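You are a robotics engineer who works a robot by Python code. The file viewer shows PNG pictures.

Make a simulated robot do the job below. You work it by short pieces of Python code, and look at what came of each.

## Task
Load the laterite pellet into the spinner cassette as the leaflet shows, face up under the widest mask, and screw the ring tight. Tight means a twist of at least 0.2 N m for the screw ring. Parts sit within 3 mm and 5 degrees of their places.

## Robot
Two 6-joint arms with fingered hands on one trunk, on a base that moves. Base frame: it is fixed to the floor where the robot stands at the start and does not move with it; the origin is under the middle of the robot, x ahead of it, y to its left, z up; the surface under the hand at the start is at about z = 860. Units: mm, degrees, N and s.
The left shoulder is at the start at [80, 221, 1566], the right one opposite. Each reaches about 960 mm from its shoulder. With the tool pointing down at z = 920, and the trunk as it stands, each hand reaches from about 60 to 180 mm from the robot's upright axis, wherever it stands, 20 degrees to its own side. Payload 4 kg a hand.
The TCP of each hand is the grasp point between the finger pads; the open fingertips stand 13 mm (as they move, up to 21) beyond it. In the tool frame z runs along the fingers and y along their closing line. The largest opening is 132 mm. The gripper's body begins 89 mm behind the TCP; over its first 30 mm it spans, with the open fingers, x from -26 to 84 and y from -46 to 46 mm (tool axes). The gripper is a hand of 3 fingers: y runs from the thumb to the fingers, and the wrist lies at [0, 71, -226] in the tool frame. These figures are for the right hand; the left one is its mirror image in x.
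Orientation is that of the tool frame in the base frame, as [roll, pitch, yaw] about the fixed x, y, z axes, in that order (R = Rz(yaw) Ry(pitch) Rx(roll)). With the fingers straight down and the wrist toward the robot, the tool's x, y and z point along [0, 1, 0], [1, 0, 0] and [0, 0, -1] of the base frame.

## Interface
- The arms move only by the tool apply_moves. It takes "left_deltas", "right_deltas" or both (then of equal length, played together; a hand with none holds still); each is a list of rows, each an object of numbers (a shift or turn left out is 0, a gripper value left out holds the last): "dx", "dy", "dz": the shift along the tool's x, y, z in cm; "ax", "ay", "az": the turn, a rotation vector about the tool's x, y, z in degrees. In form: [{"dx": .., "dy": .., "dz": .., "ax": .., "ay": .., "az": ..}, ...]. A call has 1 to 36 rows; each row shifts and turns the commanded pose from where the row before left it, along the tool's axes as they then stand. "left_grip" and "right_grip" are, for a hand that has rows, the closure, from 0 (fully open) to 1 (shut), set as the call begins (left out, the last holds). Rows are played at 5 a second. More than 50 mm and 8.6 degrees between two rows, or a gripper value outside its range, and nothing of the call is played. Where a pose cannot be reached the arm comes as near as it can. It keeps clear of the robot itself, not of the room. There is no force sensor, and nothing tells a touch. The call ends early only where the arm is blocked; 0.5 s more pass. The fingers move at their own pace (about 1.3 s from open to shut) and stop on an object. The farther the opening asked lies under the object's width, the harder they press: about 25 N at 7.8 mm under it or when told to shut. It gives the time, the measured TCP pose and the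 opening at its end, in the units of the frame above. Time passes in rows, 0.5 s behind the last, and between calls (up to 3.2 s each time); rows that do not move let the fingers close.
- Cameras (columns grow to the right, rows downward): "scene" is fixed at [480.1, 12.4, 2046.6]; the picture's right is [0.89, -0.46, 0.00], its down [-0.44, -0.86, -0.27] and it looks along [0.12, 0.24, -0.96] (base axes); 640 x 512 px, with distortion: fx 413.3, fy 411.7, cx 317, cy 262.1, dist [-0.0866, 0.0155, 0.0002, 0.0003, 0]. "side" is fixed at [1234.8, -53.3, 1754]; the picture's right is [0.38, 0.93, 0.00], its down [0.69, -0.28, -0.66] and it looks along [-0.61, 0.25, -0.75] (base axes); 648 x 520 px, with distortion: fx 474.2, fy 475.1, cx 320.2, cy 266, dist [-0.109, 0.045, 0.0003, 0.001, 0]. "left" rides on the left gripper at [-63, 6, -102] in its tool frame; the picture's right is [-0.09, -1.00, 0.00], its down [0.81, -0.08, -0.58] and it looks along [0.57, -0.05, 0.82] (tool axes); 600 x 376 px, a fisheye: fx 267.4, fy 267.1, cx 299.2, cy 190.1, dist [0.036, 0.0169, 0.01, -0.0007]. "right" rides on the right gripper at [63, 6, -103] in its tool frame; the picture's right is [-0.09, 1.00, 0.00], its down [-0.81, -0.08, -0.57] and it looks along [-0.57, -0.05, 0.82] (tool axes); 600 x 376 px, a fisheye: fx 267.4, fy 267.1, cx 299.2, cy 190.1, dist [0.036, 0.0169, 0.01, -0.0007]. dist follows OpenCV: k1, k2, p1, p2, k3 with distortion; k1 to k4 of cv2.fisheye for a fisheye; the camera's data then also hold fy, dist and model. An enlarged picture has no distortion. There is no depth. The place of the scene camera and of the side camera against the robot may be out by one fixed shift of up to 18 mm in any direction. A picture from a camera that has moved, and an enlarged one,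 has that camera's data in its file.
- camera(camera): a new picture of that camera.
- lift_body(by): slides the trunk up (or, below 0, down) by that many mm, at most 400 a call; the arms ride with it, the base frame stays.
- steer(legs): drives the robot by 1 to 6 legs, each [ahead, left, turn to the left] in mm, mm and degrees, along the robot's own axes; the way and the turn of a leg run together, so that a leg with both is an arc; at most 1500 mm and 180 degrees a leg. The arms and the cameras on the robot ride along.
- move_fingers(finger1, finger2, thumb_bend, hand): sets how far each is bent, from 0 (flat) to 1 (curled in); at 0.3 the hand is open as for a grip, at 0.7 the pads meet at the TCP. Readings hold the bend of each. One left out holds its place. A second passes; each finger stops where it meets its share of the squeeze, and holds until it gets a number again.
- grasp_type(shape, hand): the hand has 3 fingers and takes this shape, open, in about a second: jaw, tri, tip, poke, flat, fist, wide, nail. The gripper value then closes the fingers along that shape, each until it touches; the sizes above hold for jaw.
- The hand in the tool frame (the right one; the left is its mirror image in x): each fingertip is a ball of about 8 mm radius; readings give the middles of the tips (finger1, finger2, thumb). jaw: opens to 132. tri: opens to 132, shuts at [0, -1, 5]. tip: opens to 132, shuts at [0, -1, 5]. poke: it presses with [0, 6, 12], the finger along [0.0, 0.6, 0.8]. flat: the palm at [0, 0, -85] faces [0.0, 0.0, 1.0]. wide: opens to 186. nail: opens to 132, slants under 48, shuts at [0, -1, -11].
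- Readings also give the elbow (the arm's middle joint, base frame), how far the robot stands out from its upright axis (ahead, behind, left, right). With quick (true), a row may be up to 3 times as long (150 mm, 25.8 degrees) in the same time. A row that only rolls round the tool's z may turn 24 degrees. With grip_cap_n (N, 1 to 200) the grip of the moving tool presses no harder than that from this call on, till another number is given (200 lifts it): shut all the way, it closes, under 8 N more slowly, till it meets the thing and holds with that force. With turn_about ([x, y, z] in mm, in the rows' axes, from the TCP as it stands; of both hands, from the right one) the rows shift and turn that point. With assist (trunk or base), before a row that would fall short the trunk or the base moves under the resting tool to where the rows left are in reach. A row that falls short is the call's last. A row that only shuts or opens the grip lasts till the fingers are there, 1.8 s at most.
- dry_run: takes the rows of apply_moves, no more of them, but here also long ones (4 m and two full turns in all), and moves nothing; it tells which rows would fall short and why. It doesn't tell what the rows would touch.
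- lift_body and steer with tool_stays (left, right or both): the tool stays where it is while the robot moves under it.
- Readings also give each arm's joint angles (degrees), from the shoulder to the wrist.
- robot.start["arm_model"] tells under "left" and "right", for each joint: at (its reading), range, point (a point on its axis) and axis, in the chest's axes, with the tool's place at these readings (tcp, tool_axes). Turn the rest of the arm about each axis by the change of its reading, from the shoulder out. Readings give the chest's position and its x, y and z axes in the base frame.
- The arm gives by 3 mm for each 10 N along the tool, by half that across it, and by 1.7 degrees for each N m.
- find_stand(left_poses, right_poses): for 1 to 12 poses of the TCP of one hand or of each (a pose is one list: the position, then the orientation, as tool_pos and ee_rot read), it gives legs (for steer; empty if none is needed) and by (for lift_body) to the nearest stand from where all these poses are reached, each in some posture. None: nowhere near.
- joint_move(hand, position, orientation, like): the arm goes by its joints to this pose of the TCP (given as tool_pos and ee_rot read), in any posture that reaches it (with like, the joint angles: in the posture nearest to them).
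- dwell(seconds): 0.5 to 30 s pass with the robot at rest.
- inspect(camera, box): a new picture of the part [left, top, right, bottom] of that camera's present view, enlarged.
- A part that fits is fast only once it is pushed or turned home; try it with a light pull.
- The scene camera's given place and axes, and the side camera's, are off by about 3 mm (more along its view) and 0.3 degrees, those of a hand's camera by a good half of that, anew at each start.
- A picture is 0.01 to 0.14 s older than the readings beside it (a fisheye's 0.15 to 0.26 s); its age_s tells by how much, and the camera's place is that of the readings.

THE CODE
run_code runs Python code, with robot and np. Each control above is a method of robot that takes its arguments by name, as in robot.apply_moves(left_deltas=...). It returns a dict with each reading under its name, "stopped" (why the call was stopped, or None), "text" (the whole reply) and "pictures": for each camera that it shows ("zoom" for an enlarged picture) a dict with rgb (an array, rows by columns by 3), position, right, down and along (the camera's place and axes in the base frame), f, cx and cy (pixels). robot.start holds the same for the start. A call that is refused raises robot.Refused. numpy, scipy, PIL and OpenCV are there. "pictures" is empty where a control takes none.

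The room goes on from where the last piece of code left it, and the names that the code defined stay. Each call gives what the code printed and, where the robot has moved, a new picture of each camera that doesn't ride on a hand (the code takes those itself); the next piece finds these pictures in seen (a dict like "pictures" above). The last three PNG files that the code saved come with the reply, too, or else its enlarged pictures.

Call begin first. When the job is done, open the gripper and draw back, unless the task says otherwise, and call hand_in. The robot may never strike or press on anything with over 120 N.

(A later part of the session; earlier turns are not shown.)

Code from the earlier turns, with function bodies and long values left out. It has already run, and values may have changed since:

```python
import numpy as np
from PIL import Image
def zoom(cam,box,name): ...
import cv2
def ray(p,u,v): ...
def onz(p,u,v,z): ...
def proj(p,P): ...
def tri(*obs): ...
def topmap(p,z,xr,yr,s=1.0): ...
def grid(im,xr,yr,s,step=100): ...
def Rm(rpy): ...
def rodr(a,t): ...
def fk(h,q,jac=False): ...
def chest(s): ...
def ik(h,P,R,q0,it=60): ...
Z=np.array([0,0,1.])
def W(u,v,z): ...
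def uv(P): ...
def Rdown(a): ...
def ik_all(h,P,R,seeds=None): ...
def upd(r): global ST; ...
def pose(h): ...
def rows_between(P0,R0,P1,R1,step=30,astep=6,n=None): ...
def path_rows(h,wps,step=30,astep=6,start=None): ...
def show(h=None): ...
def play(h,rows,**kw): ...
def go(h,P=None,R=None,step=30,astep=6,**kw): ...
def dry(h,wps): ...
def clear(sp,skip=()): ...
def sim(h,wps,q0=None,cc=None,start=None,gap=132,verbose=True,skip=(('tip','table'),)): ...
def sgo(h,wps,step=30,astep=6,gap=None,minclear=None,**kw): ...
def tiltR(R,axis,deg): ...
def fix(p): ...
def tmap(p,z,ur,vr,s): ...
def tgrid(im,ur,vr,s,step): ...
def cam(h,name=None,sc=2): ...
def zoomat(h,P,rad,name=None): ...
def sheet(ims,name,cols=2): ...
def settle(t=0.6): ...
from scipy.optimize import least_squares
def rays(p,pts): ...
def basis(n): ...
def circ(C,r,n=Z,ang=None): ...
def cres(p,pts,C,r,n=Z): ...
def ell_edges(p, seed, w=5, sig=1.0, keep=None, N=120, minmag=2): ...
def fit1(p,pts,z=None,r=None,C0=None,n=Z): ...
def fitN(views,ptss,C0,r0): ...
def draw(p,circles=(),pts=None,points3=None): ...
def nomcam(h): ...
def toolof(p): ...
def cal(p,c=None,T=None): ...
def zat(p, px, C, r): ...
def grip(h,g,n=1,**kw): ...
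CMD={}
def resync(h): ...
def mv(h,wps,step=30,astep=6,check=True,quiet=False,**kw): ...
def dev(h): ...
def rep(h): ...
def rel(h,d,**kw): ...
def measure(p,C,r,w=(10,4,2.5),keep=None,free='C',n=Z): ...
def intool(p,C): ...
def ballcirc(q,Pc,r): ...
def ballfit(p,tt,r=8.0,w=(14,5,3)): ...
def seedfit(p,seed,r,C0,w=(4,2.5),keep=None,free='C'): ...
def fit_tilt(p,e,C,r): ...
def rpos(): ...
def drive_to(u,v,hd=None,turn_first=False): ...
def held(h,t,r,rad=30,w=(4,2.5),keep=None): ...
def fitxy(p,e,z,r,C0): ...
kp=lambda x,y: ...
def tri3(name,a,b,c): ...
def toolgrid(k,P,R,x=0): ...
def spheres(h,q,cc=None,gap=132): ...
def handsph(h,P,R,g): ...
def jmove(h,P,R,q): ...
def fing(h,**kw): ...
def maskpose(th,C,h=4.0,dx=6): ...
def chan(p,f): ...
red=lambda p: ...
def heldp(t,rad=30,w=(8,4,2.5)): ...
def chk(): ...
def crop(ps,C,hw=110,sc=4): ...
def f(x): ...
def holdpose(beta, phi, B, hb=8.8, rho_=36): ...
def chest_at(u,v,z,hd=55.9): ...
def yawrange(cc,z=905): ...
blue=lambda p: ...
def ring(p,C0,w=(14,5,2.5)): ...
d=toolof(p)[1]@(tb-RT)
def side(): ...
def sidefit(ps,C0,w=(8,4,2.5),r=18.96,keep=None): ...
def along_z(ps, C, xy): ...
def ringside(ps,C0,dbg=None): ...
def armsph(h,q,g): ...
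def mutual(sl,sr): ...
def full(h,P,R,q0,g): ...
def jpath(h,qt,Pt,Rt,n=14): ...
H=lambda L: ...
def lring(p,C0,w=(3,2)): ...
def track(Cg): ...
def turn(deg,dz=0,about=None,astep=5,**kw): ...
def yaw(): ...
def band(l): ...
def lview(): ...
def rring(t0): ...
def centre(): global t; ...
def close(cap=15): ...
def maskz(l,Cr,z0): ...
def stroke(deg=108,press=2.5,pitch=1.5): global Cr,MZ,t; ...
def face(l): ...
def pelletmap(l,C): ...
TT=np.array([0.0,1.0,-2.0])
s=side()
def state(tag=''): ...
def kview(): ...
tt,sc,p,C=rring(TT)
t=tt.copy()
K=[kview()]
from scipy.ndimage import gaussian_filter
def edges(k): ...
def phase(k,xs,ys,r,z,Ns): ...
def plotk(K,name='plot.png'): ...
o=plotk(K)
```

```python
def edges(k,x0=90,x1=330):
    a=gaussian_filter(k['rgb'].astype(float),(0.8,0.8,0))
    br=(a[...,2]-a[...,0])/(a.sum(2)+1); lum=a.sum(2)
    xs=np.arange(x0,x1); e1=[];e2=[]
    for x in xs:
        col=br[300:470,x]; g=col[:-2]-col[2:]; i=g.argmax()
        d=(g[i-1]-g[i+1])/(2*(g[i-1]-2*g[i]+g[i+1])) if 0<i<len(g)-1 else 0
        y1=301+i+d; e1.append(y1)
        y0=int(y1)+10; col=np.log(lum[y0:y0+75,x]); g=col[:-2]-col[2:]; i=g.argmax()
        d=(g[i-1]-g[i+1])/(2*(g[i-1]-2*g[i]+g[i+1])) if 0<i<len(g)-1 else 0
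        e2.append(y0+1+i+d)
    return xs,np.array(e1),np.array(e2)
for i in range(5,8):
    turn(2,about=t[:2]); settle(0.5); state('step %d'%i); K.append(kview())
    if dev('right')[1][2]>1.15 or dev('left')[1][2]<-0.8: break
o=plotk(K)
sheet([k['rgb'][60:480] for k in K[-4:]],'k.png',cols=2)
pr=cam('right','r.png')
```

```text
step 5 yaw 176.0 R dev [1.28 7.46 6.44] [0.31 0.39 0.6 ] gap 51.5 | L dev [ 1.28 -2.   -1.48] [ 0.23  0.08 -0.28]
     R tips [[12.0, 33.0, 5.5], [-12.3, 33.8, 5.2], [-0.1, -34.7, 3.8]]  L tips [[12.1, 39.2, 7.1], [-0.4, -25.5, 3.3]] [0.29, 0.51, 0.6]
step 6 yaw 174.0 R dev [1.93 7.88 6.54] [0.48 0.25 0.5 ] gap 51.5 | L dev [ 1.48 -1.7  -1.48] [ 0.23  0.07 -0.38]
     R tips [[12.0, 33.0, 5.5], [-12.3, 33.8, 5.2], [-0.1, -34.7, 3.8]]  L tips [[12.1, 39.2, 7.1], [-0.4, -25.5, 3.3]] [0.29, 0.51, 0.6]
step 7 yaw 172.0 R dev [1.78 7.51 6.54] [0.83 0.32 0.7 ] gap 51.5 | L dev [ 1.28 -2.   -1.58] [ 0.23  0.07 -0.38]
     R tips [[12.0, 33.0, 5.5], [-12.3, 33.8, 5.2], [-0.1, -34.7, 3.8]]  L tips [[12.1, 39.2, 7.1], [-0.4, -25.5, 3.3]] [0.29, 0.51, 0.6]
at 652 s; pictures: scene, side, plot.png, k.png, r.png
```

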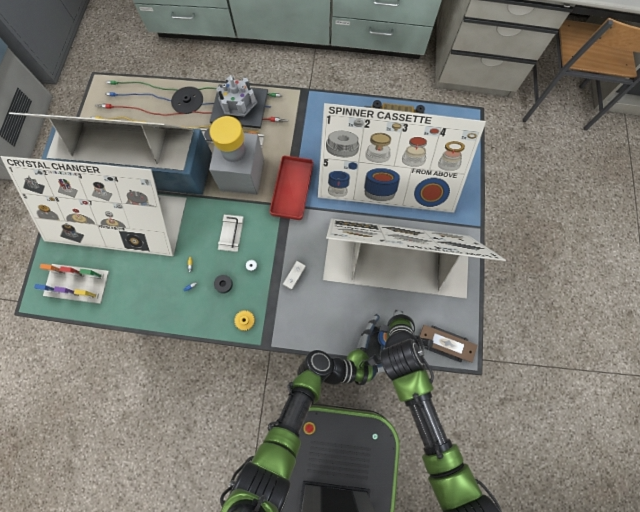

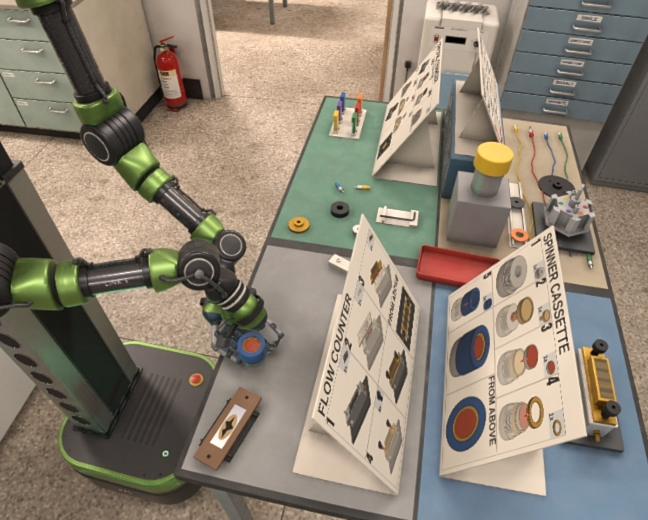

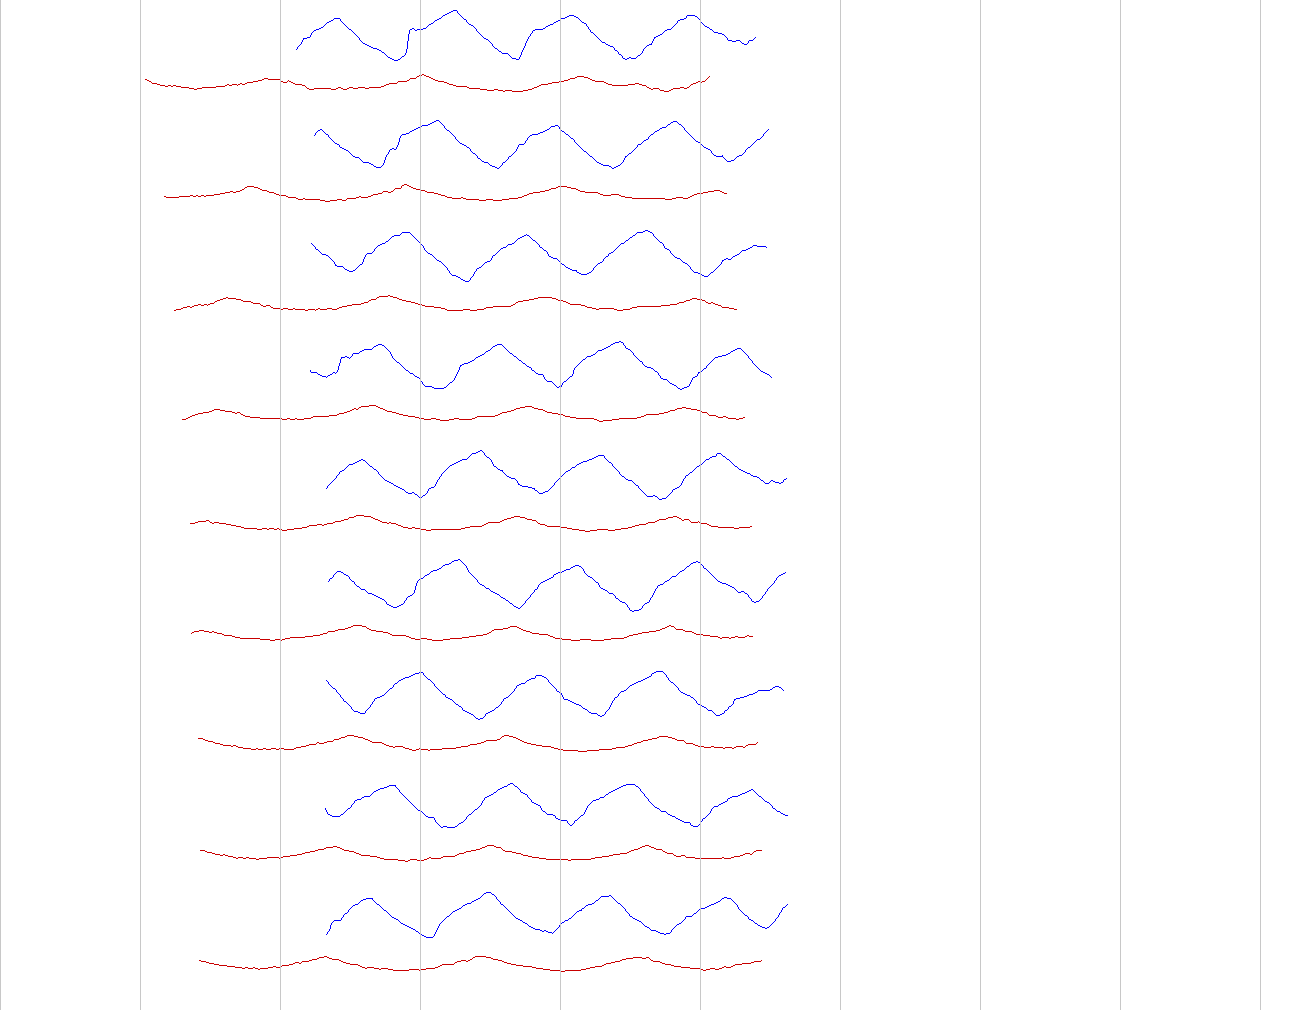

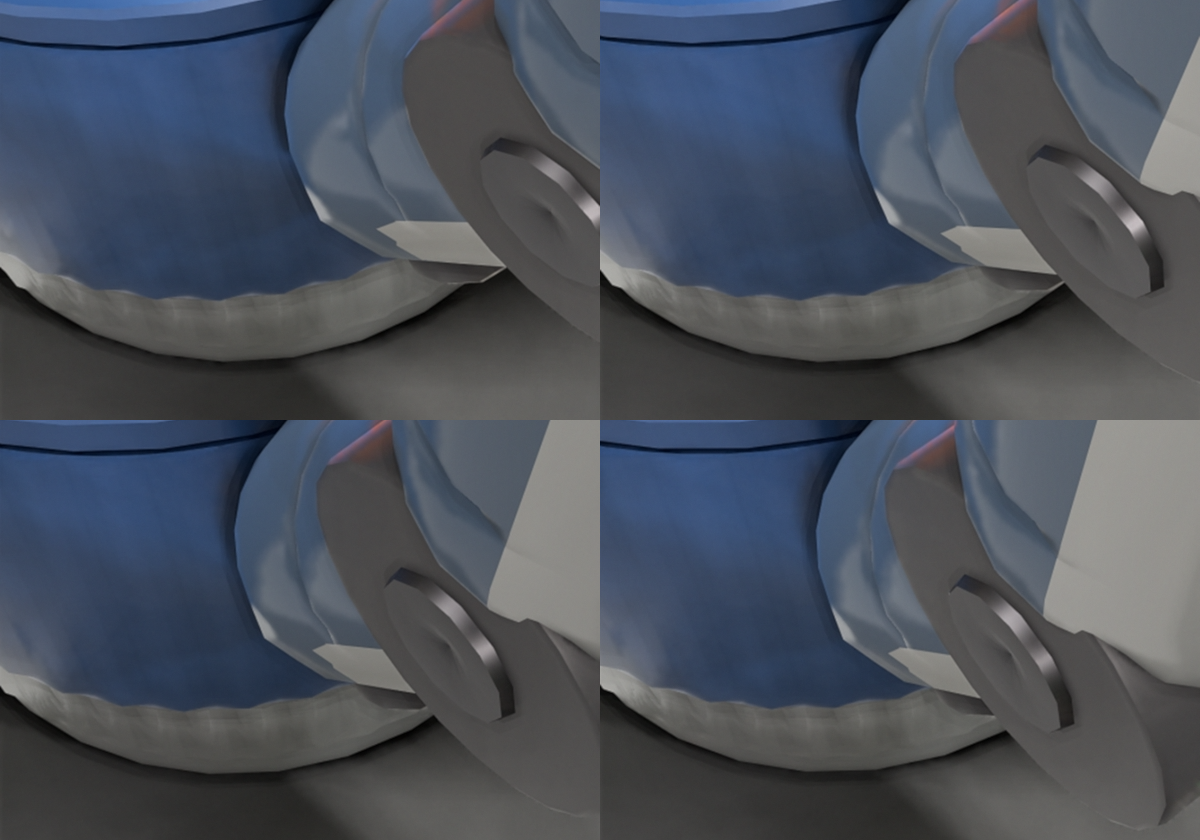

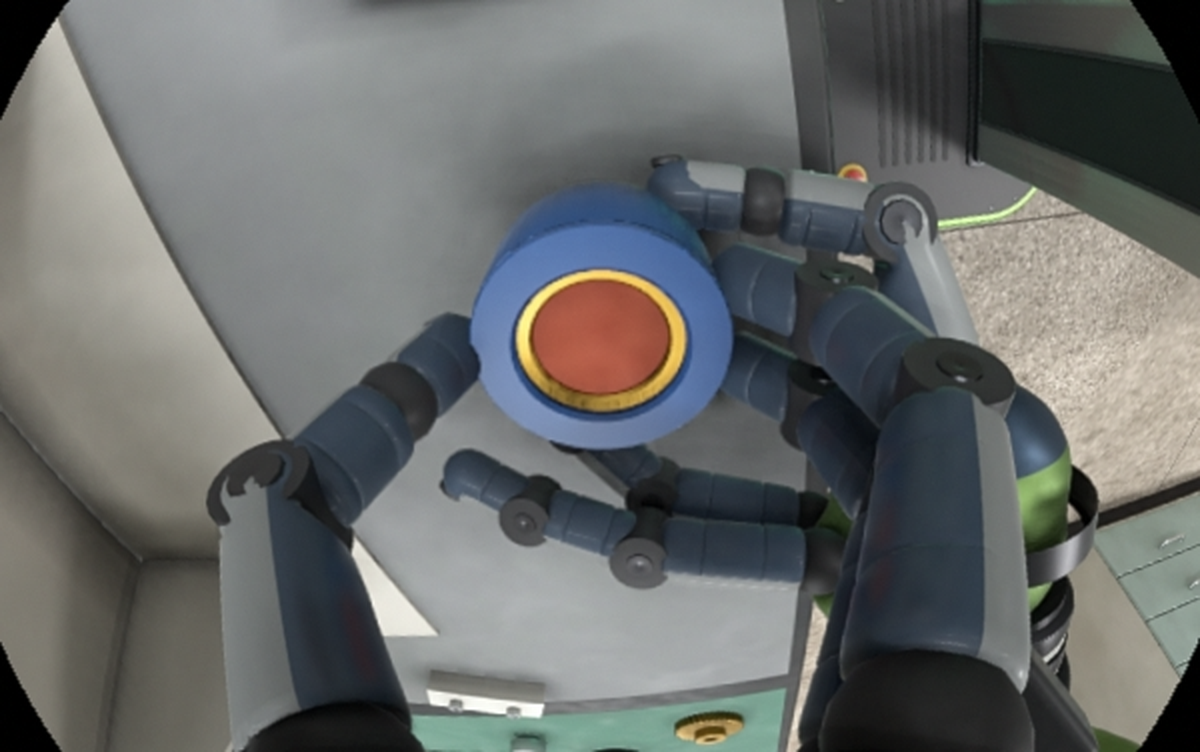

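```python
for i in range(8,13):
    turn(2.5,about=t[:2]); settle(0.5); state('step %d'%i); K.append(kview())
    if dev('right')[1][2]>1.15 or dev('left')[1][2]<-0.75: break
edges.__defaults__=(80,260)
o=plotk([K[0]]+K[7:])
sheet([k['rgb'][60:480] for k in K[-4:]],'k.png',cols=2)
pr=cam('right'); pl=cam('left'); sheet([cv2.resize(x['rgb'],(1050,658),interpolation=cv2.INTER_CUBIC) for x in (pr,pl)],'r.png',cols=1)
```

```text
step 8 yaw 169.5 R dev [1.92 7.14 6.64] [0.35 0.21 0.7 ] gap 51.5 | L dev [ 0.28 -1.9  -2.88] [ 0.23  0.07 -0.48]
     R tips [[12.0, 33.0, 5.5], [-12.3, 33.8, 5.2], [-0.1, -34.7, 3.8]]  L tips [[12.1, 39.2, 7.1], [-0.4, -25.5, 3.3]] [0.29, 0.51, 0.6]
step 9 yaw 167.0 R dev [1.86 7.18 6.44] [0.58 0.26 1.  ] gap 51.5 | L dev [ 0.18 -1.8  -2.98] [ 0.23  0.07 -0.48]
     R tips [[12.0, 33.0, 5.5], [-12.3, 33.8, 5.2], [-0.1, -34.7, 3.8]]  L tips [[12.1, 39.2, 7.1], [-0.4, -25.5, 3.3]] [0.29, 0.51, 0.6]
step 10 yaw 164.5 R dev [0.1  6.21 6.34] [0.51 0.17 0.8 ] gap 51.2 | L dev [ 0.08 -2.   -2.88] [ 0.23  0.07 -0.48]
     R tips [[12.0, 33.0, 5.5], [-12.3, 33.8, 5.2], [-0.1, -34.7, 3.8]]  L tips [[12.1, 39.2, 7.1], [-0.4, -25.5, 3.3]] [0.29, 0.51, 0.6]
step 11 yaw 162.0 R dev [0.05 6.06 6.74] [ 0.56 -0.07  0.8 ] gap 51.2 | L dev [ 0.08 -2.   -2.58] [ 0.31  0.05 -0.5 ]
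     R tips [[12.0, 33.0, 5.5], [-12.3, 33.8, 5.2], [-0.1, -34.7, 3.8]]  L tips [[12.1, 39.2, 7.1], [0.5, -24.0, 3.3]] [0.29, 0.51, 0.6]
step 12 yaw 159.5 R dev [1.19 8.2  6.74] [0.49 0.35 0.8 ] gap 51.2 | L dev [ 0.08 -1.9  -2.88] [ 0.18  0.19 -0.57]
     R tips [[12.0, 33.0, 5.5], [-12.3, 33.8, 5.2], [-0.1, -34.7, 3.8]]  L tips [[12.1, 39.2, 7.1], [0.5, -24.0, 3.3]] [0.29, 0.5, 0.6]
at 658 s; pictures: scene, side, plot.png, k.png, r.png
```

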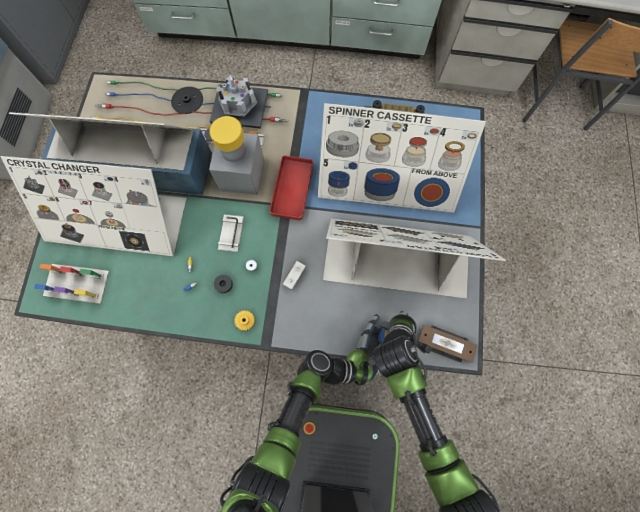

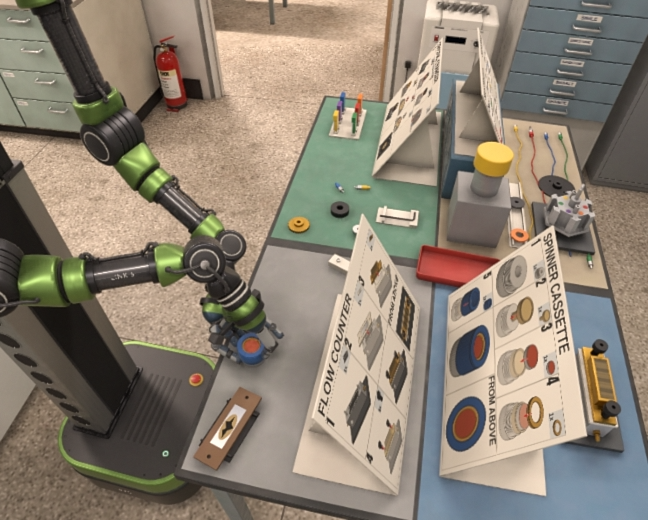

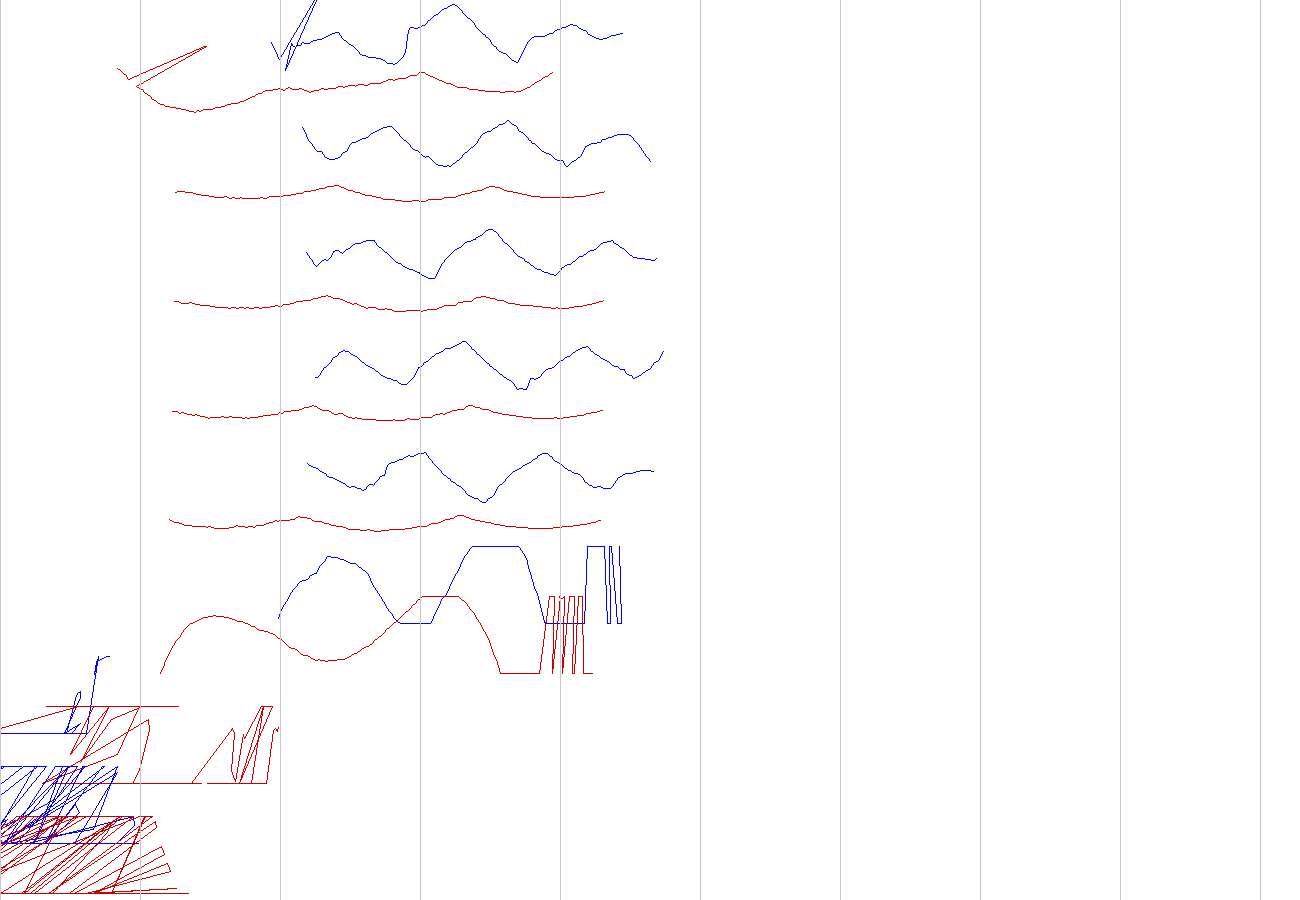

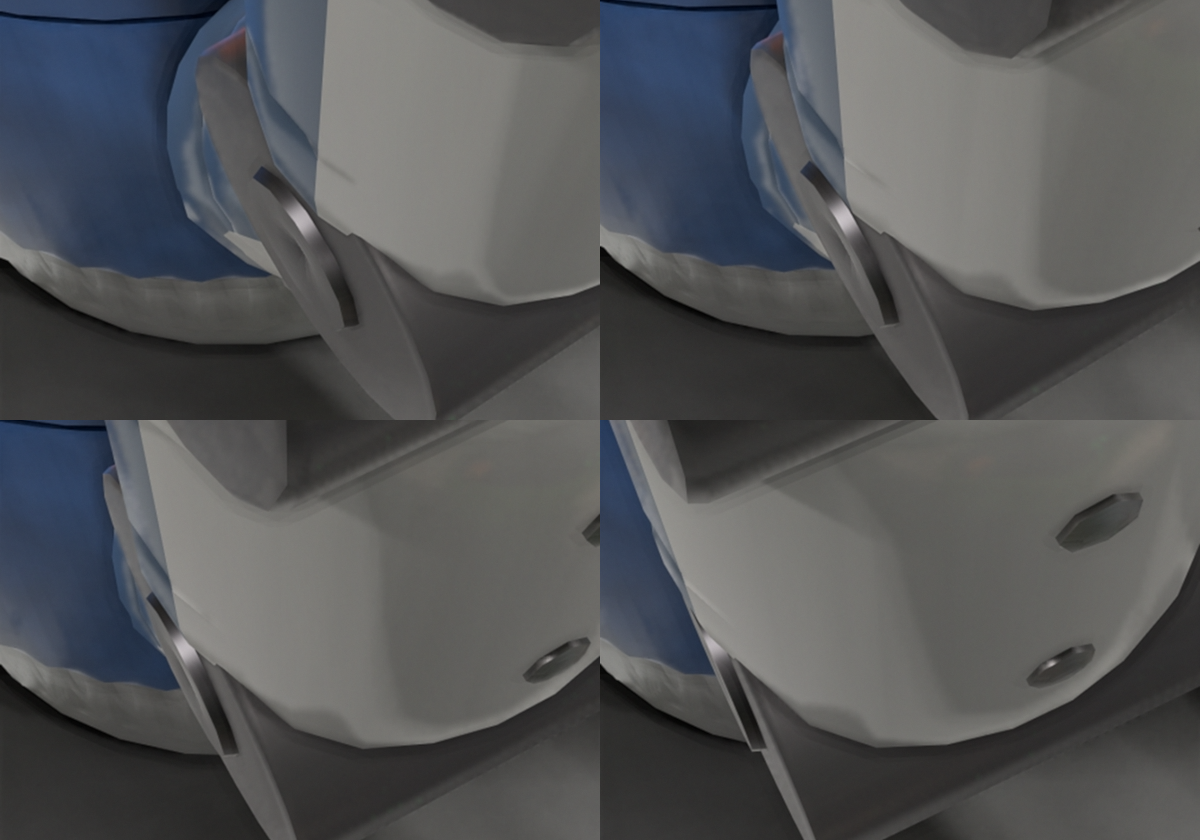

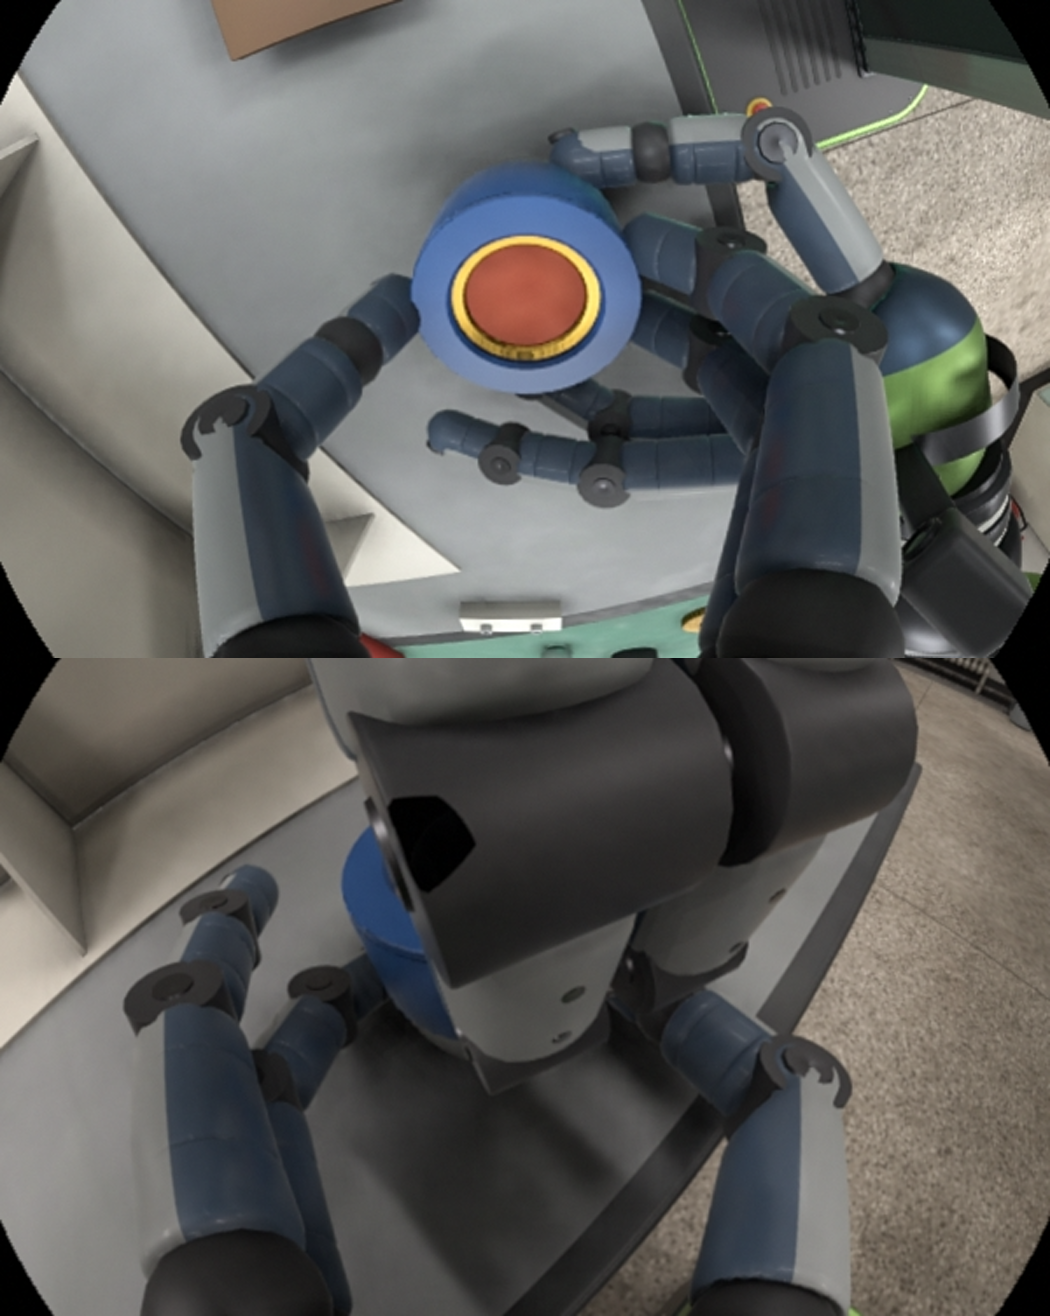

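```python
turn(-2,about=t[:2]); settle(0.5); state('eased')
grip('right',0.5); settle(0.5); state('open')
tt,sc,p,C=rring(TT); print(tt,sc,C)
pr=cam('right'); pl=cam('left'); sheet([cv2.resize(x['rgb'],(1050,658),interpolation=cv2.INTER_CUBIC) for x in (pr,pl)],'r.png',cols=1)
```

```text
eased yaw 161.5 R dev [1.14 8.46 6.64] [0.6 0.2 0.5] gap 51.2 | L dev [ 0.18 -1.6  -2.98] [ 0.11  0.21 -0.25]
     R tips [[12.0, 33.0, 5.5], [-12.3, 33.8, 5.2], [-0.1, -34.7, 3.8]]  L tips [[12.1, 39.2, 7.1], [0.5, -24.0, 3.3]] [0.29, 0.5, 0.6]
right grip 0.5 gap 65.9 [0.5, 0.5, 0.5] [[11.9, 39.9, 5.7], [-12.0, 41.1, 5.2], [-0.4, -43.5, 3.5]] [705.4, 4.2, 906.6]
open yaw 161.5 R dev [1.94 5.56 5.64] [ 0.4  0.3 -0.1] gap 65.9 | L dev [ 1.48 -0.8  -1.18] [-0.06  0.05  0.07]
     R tips [[12.1, 41.2, 5.2], [-12.0, 41.1, 5.2], [-0.2, -42.4, 4.6]]  L tips [[11.7, 39.6, 7.9], [0.5, -23.5, 3.2]] [0.29, 0.5, 0.6]
[ 1.28  3.09 -0.32] (14, 17, 0.13) [704.31   0.74 906.37]
at 661 s; pictures: scene, side, r.png
```

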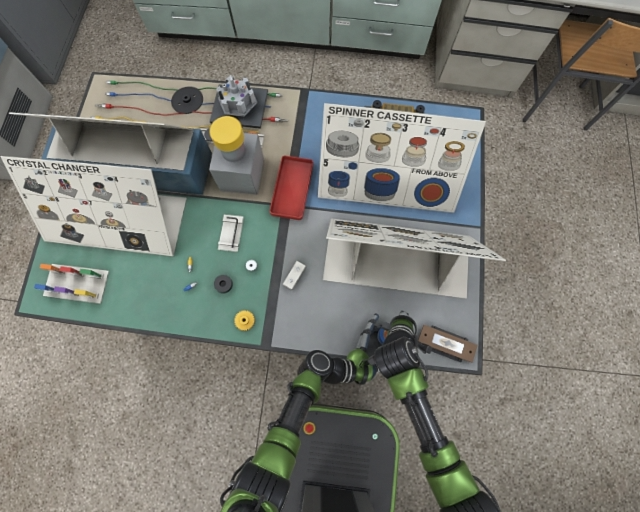

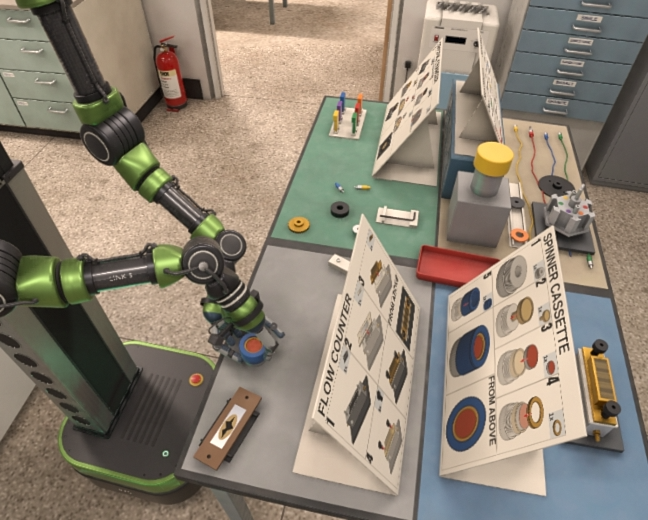

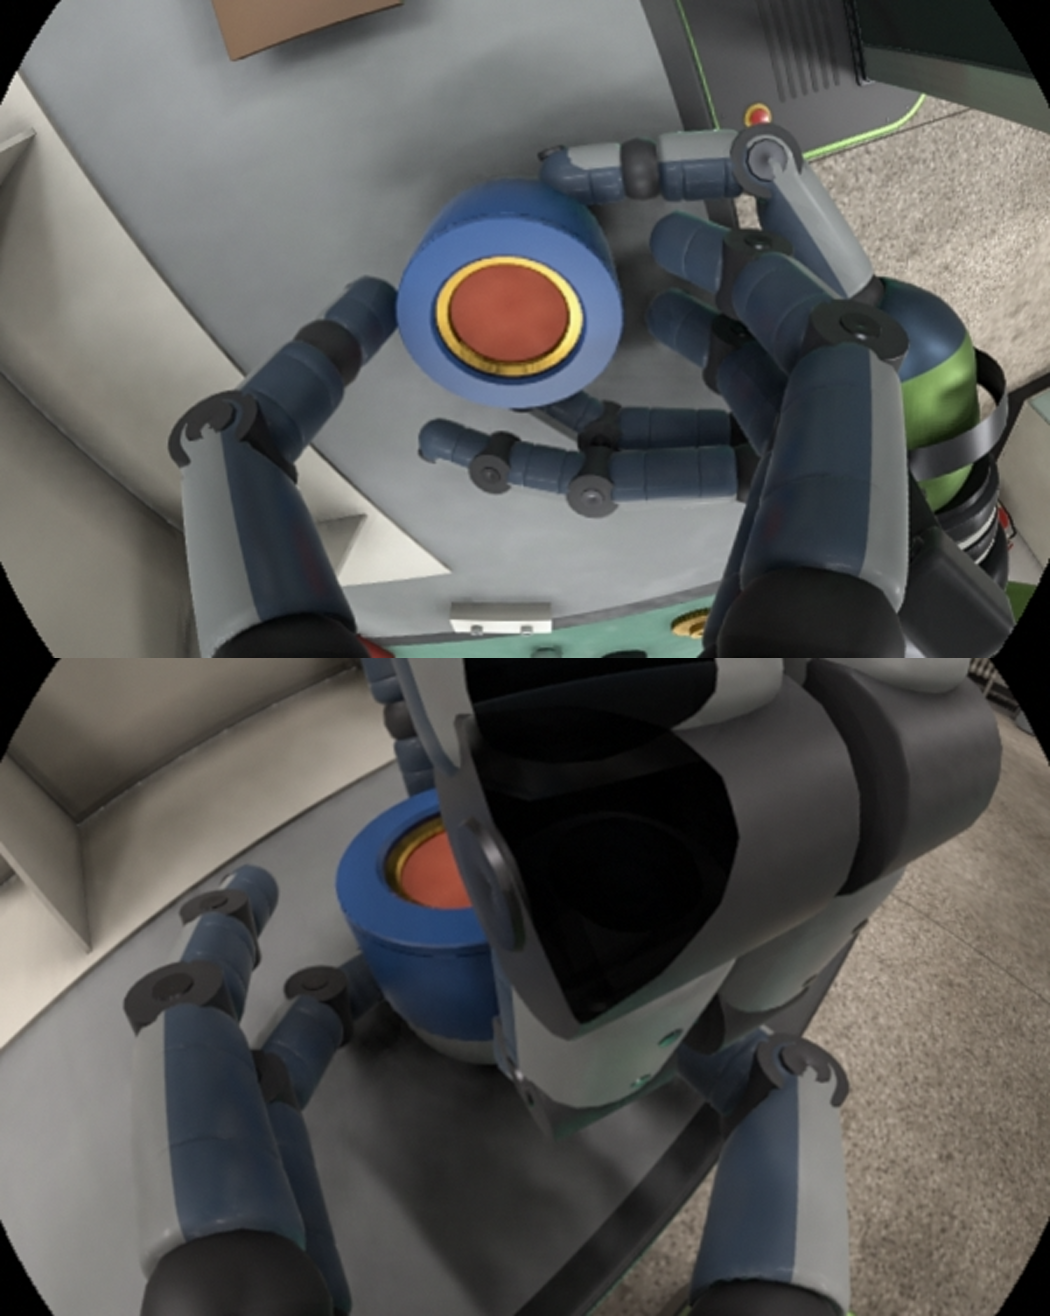

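```python
tt,sc,p,C=rring([-3.5,-3,-2]); print(tt,sc,C)
assert sc[0]>30 and sc[1]>40 and sc[2]<0.15
d=CMD['right'][1]@(tt-TT); print(d); d[2]=0
rel('right',d,quiet=True); settle(0.5)
tt,sc,p,C=rring(TT); print(tt,sc,C)
assert np.linalg.norm(tt-TT)<2.5
t=tt.copy(); turn(-(188-yaw()),about=t[:2]); settle(0.5); state('back')
tt,sc,p,C=rring(TT); print(tt,sc,C)
pr=cam('right'); pl=cam('left'); sheet([cv2.resize(x['rgb'],(1050,658),interpolation=cv2.INTER_CUBIC) for x in (pr,pl)],'r.png',cols=1)
s=side(); Image.fromarray(s['rgb']).resize((1296,1040),Image.LANCZOS).save('s.png')
```

```text
[-3.12 -4.39 -5.29] (25, 54, 0.11) [707.66   8.73 911.38]
Traceback (most recent call last):
  File "code112", line 2, in <module>
    assert sc[0]>30 and sc[1]>40 and sc[2]<0.15
           ^^^^^^^^^^^^^^^^^^^^^^^^^^^^^^^^^^^^
AssertionError
at 661 s; pictures: 1143_zoom.png
```

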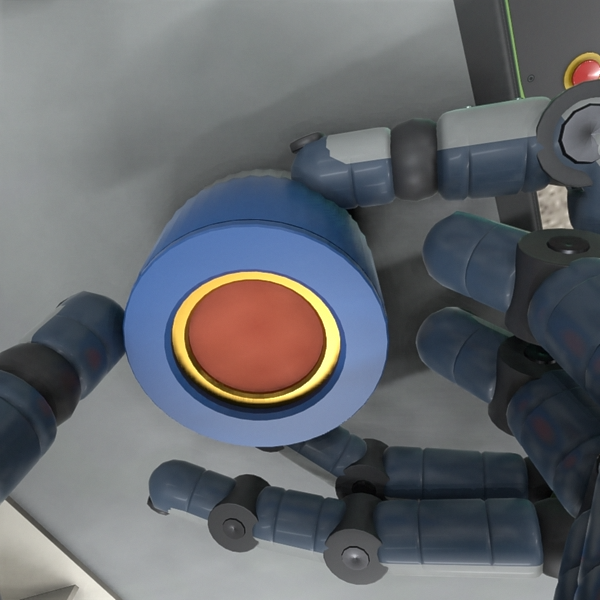

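```python
q=cal(p); P,R=toolof(p)
e=ell_edges(p,[124,225,387,447],6)
Cx,r,m=fit1(p,e,r=29.45,C0=np.array([708,9,909.]),n=Z); print(Cx,r,m,len(e),intool(p,Cx))
for wi in (4,2.5):
    e=ell_edges(p,proj(q,circ(Cx,29.45)),wi); Cx,r,m=fit1(p,e,r=29.45,C0=Cx,n=Z); print(Cx,m,len(e),intool(p,Cx))
print(fit_tilt(p,e,Cx,29.45))
ei=ell_edges(p,[189,279,326,392],4); print(fit1(p,ei,z=Cx[2]-6,n=Z))
im=draw(p,[(Cx,29.45),(Cx-[0,0,1.2],18.96)],pts=e)
Image.fromarray(im).resize((1200,1200),Image.LANCZOS).save('z.png')
s=side(); Image.fromarray(s['rgb']).resize((1296,1040),Image.LANCZOS).save('s.png')
```

```text
[706.45  10.26 908.48] 29.45 0.29195474066139937 119 [-5.05 -4.34 -2.38]
[706.39  10.32 908.42] 0.3139059910402402 119 [-5.14 -4.33 -2.32]
[706.34  10.17 908.46] 0.24112044471245397 95 [-5.04 -4.2  -2.36]
(array([706.61,  10.58, 908.26]), array([2.16, 0.88]), np.float64(0.046299603884932594))
(array([705.9 ,  11.08, 902.46]), np.float64(16.00056013812264), np.float64(0.22248867691626106))
at 661 s; pictures: z.png, s.png
```

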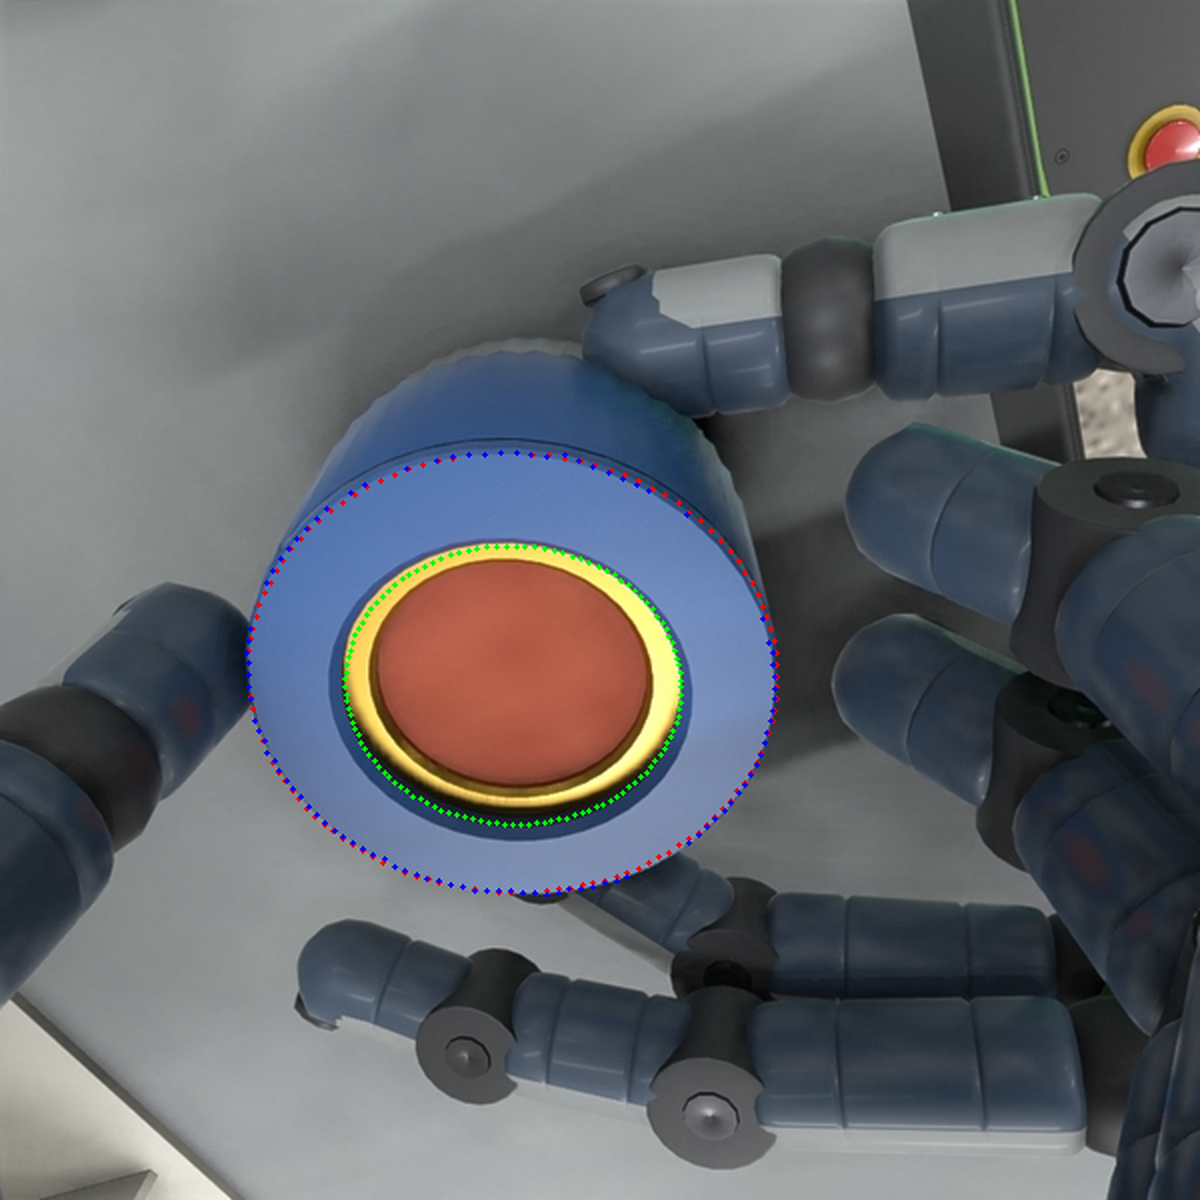

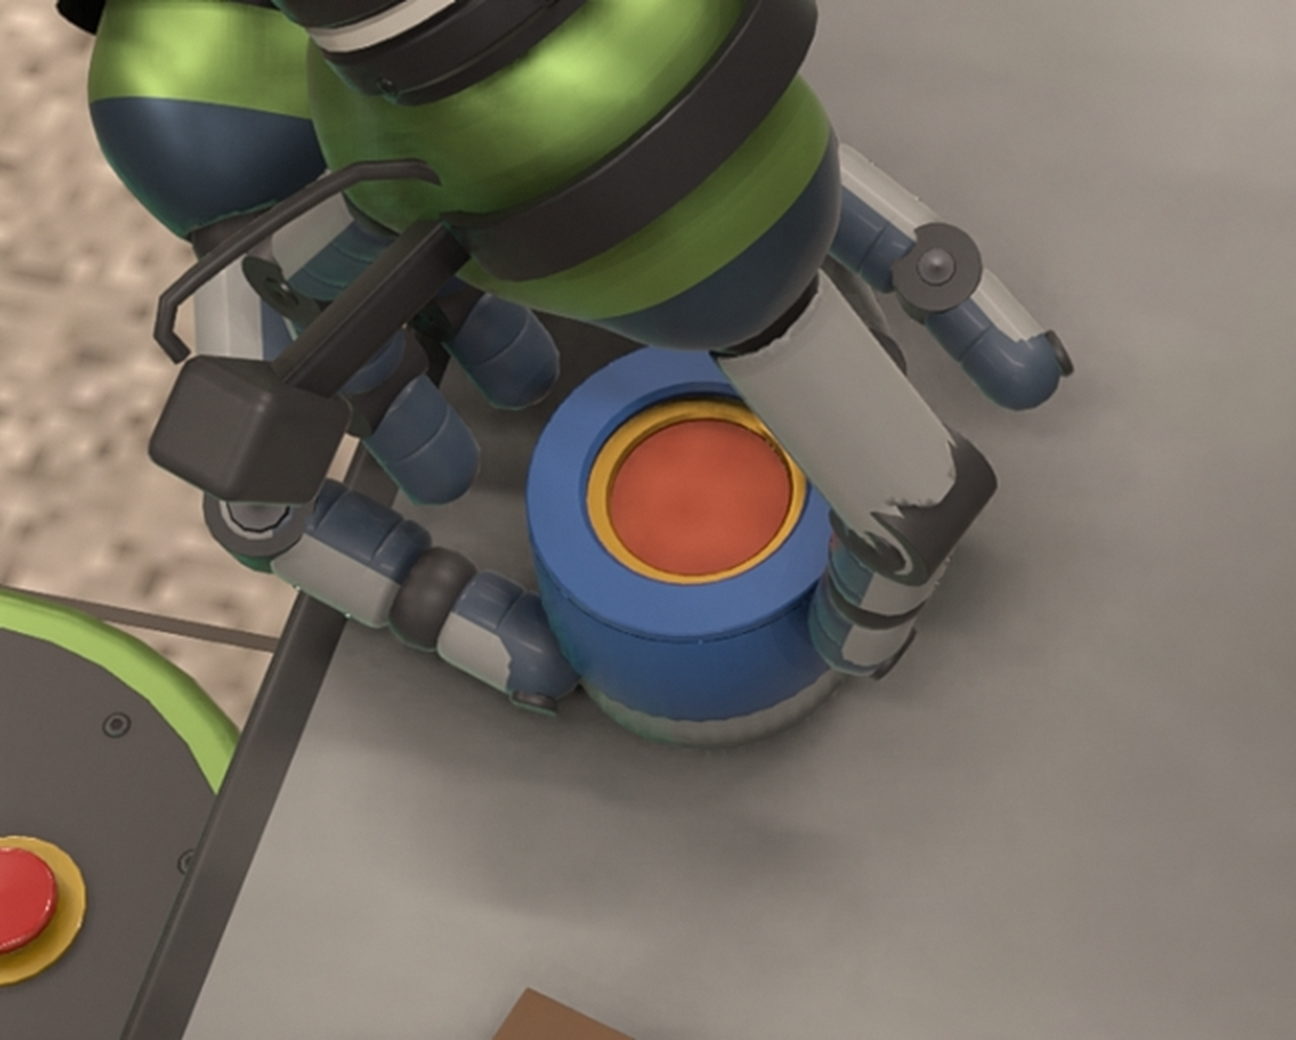

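```python
tt=intool(p,Cx); d=CMD['right'][1]@(tt-TT); d[2]=0; print(d)
rel('right',d,quiet=True); settle(0.5)
tt,sc,p,C=rring(TT); print(tt,sc,C)
assert np.linalg.norm(tt-TT)<2.5
t=tt.copy(); turn(-(188-yaw()),about=t[:2]); settle(0.5); state('back')
tt,sc,p,C=rring(TT); print(tt,sc,C)
pr=cam('right'); pl=cam('left'); sheet([cv2.resize(x['rgb'],(1050,658),interpolation=cv2.INTER_CUBIC) for x in (pr,pl)],'r.png',cols=1)
s=side(); Image.fromarray(s['rgb']).resize((1296,1040),Image.LANCZOS).save('s.png')
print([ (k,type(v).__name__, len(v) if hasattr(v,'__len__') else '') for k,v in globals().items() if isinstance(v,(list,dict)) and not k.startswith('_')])
```

```text
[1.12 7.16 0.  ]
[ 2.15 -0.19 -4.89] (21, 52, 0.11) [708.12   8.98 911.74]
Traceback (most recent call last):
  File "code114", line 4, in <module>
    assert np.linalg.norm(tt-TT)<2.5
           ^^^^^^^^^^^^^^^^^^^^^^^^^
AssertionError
at 662 s; pictures: scene, side, 1148_zoom.png
```

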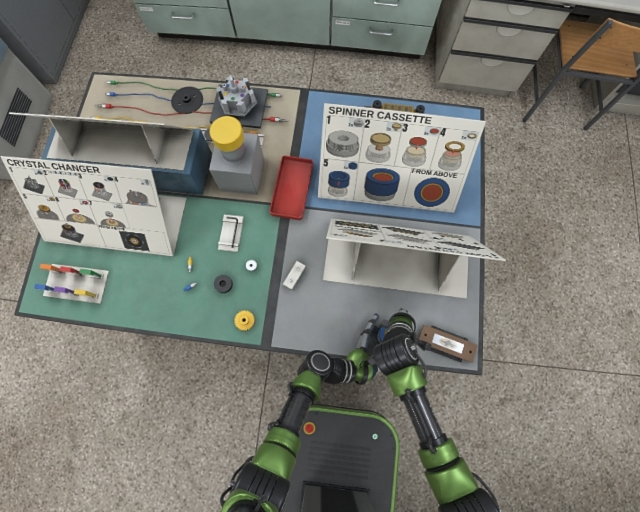

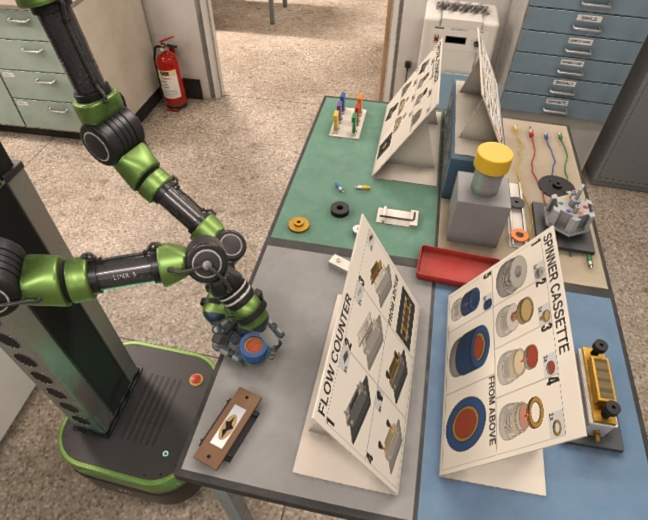

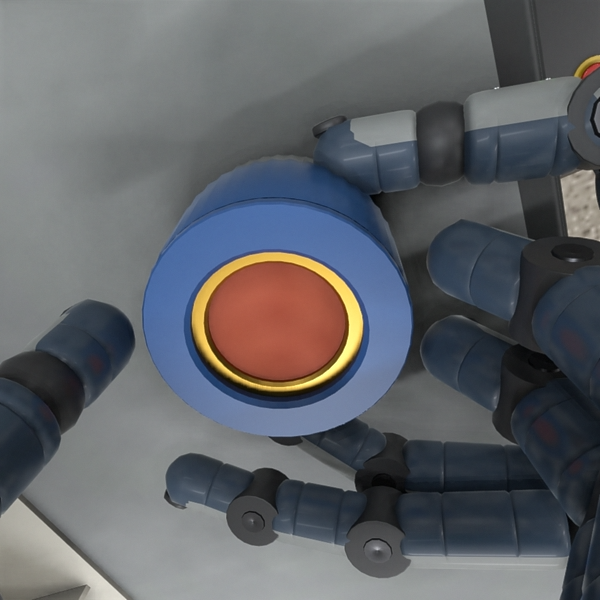

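```python
def rring(t0):
    p=zoomat('right',CMD['right'][0]+[0,5,5],38); P,R=toolof(p); q=cal(p); C=P+R@np.array(t0,float)
    for wi in (12,6,4,2.5):
        e=ell_edges(p,proj(q,circ(C,29.45)),wi)
        s=least_squares(lambda x:cres(q,e,x,29.45),C,loss='cauchy',f_scale=0.2 if wi<6 else 0.7); C=s.x
    return intool(p,C),(len(e),len(e),round(float(np.median(abs(s.fun))),2)),p,C
tt,sc,p,C=rring(TT); print(tt,sc,C)
assert np.linalg.norm(tt-TT)<2.5
t=tt.copy(); turn(-(188-yaw()),about=t[:2]); settle(0.5); state('back')
tt,sc,p,C=rring(TT); print(tt,sc,C)
pr=cam('right'); pl=cam('left'); sheet([cv2.resize(x['rgb'],(1050,658),interpolation=cv2.INTER_CUBIC) for x in (pr,pl)],'r.png',cols=1)
s=side(); Image.fromarray(s['rgb']).resize((1296,1040),Image.LANCZOS).save('s.png')
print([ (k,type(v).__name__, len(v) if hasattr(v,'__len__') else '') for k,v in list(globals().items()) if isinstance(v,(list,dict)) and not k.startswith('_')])
```

```text
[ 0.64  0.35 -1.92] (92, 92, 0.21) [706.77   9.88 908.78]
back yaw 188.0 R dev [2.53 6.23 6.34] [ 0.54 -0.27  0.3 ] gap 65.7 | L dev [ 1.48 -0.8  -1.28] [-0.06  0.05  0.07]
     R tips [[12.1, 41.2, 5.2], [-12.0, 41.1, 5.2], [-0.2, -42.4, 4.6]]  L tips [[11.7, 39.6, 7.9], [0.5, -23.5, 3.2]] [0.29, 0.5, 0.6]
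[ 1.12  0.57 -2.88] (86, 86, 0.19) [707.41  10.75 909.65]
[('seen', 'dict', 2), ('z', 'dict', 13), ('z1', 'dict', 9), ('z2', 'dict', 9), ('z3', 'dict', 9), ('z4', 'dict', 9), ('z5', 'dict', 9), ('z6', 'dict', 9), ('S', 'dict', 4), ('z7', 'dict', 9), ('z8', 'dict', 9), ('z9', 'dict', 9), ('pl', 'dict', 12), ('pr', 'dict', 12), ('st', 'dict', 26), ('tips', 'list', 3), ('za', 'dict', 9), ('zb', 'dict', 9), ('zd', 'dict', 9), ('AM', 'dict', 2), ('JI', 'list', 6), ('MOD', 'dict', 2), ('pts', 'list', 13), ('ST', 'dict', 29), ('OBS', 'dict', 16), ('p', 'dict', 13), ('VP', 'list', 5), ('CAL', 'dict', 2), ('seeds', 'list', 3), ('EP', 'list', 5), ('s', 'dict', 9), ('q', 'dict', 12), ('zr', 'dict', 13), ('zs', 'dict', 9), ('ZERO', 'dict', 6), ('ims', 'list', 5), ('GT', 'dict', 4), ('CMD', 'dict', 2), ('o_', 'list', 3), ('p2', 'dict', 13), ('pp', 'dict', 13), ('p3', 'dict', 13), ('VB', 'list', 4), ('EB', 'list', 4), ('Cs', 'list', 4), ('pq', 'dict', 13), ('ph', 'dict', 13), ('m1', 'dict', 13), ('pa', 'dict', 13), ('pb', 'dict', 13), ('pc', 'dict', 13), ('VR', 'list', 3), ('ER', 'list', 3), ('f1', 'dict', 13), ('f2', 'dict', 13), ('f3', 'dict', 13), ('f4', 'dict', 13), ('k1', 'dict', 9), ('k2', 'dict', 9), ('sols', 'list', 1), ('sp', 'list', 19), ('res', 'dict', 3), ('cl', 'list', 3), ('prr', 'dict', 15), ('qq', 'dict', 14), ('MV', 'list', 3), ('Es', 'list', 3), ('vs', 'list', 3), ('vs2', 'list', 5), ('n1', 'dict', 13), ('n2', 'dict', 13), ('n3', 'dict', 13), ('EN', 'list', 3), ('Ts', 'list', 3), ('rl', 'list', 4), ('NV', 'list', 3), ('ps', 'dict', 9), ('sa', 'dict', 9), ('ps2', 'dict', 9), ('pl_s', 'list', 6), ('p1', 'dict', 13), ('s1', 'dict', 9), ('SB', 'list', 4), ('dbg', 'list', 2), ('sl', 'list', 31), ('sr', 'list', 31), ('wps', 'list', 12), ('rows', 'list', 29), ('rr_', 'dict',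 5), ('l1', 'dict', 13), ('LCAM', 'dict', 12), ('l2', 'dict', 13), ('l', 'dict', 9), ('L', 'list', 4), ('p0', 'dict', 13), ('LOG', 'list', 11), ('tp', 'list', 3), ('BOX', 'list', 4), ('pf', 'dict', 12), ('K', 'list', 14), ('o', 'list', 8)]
at 664 s; pictures: scene, side, r.png, s.png
```

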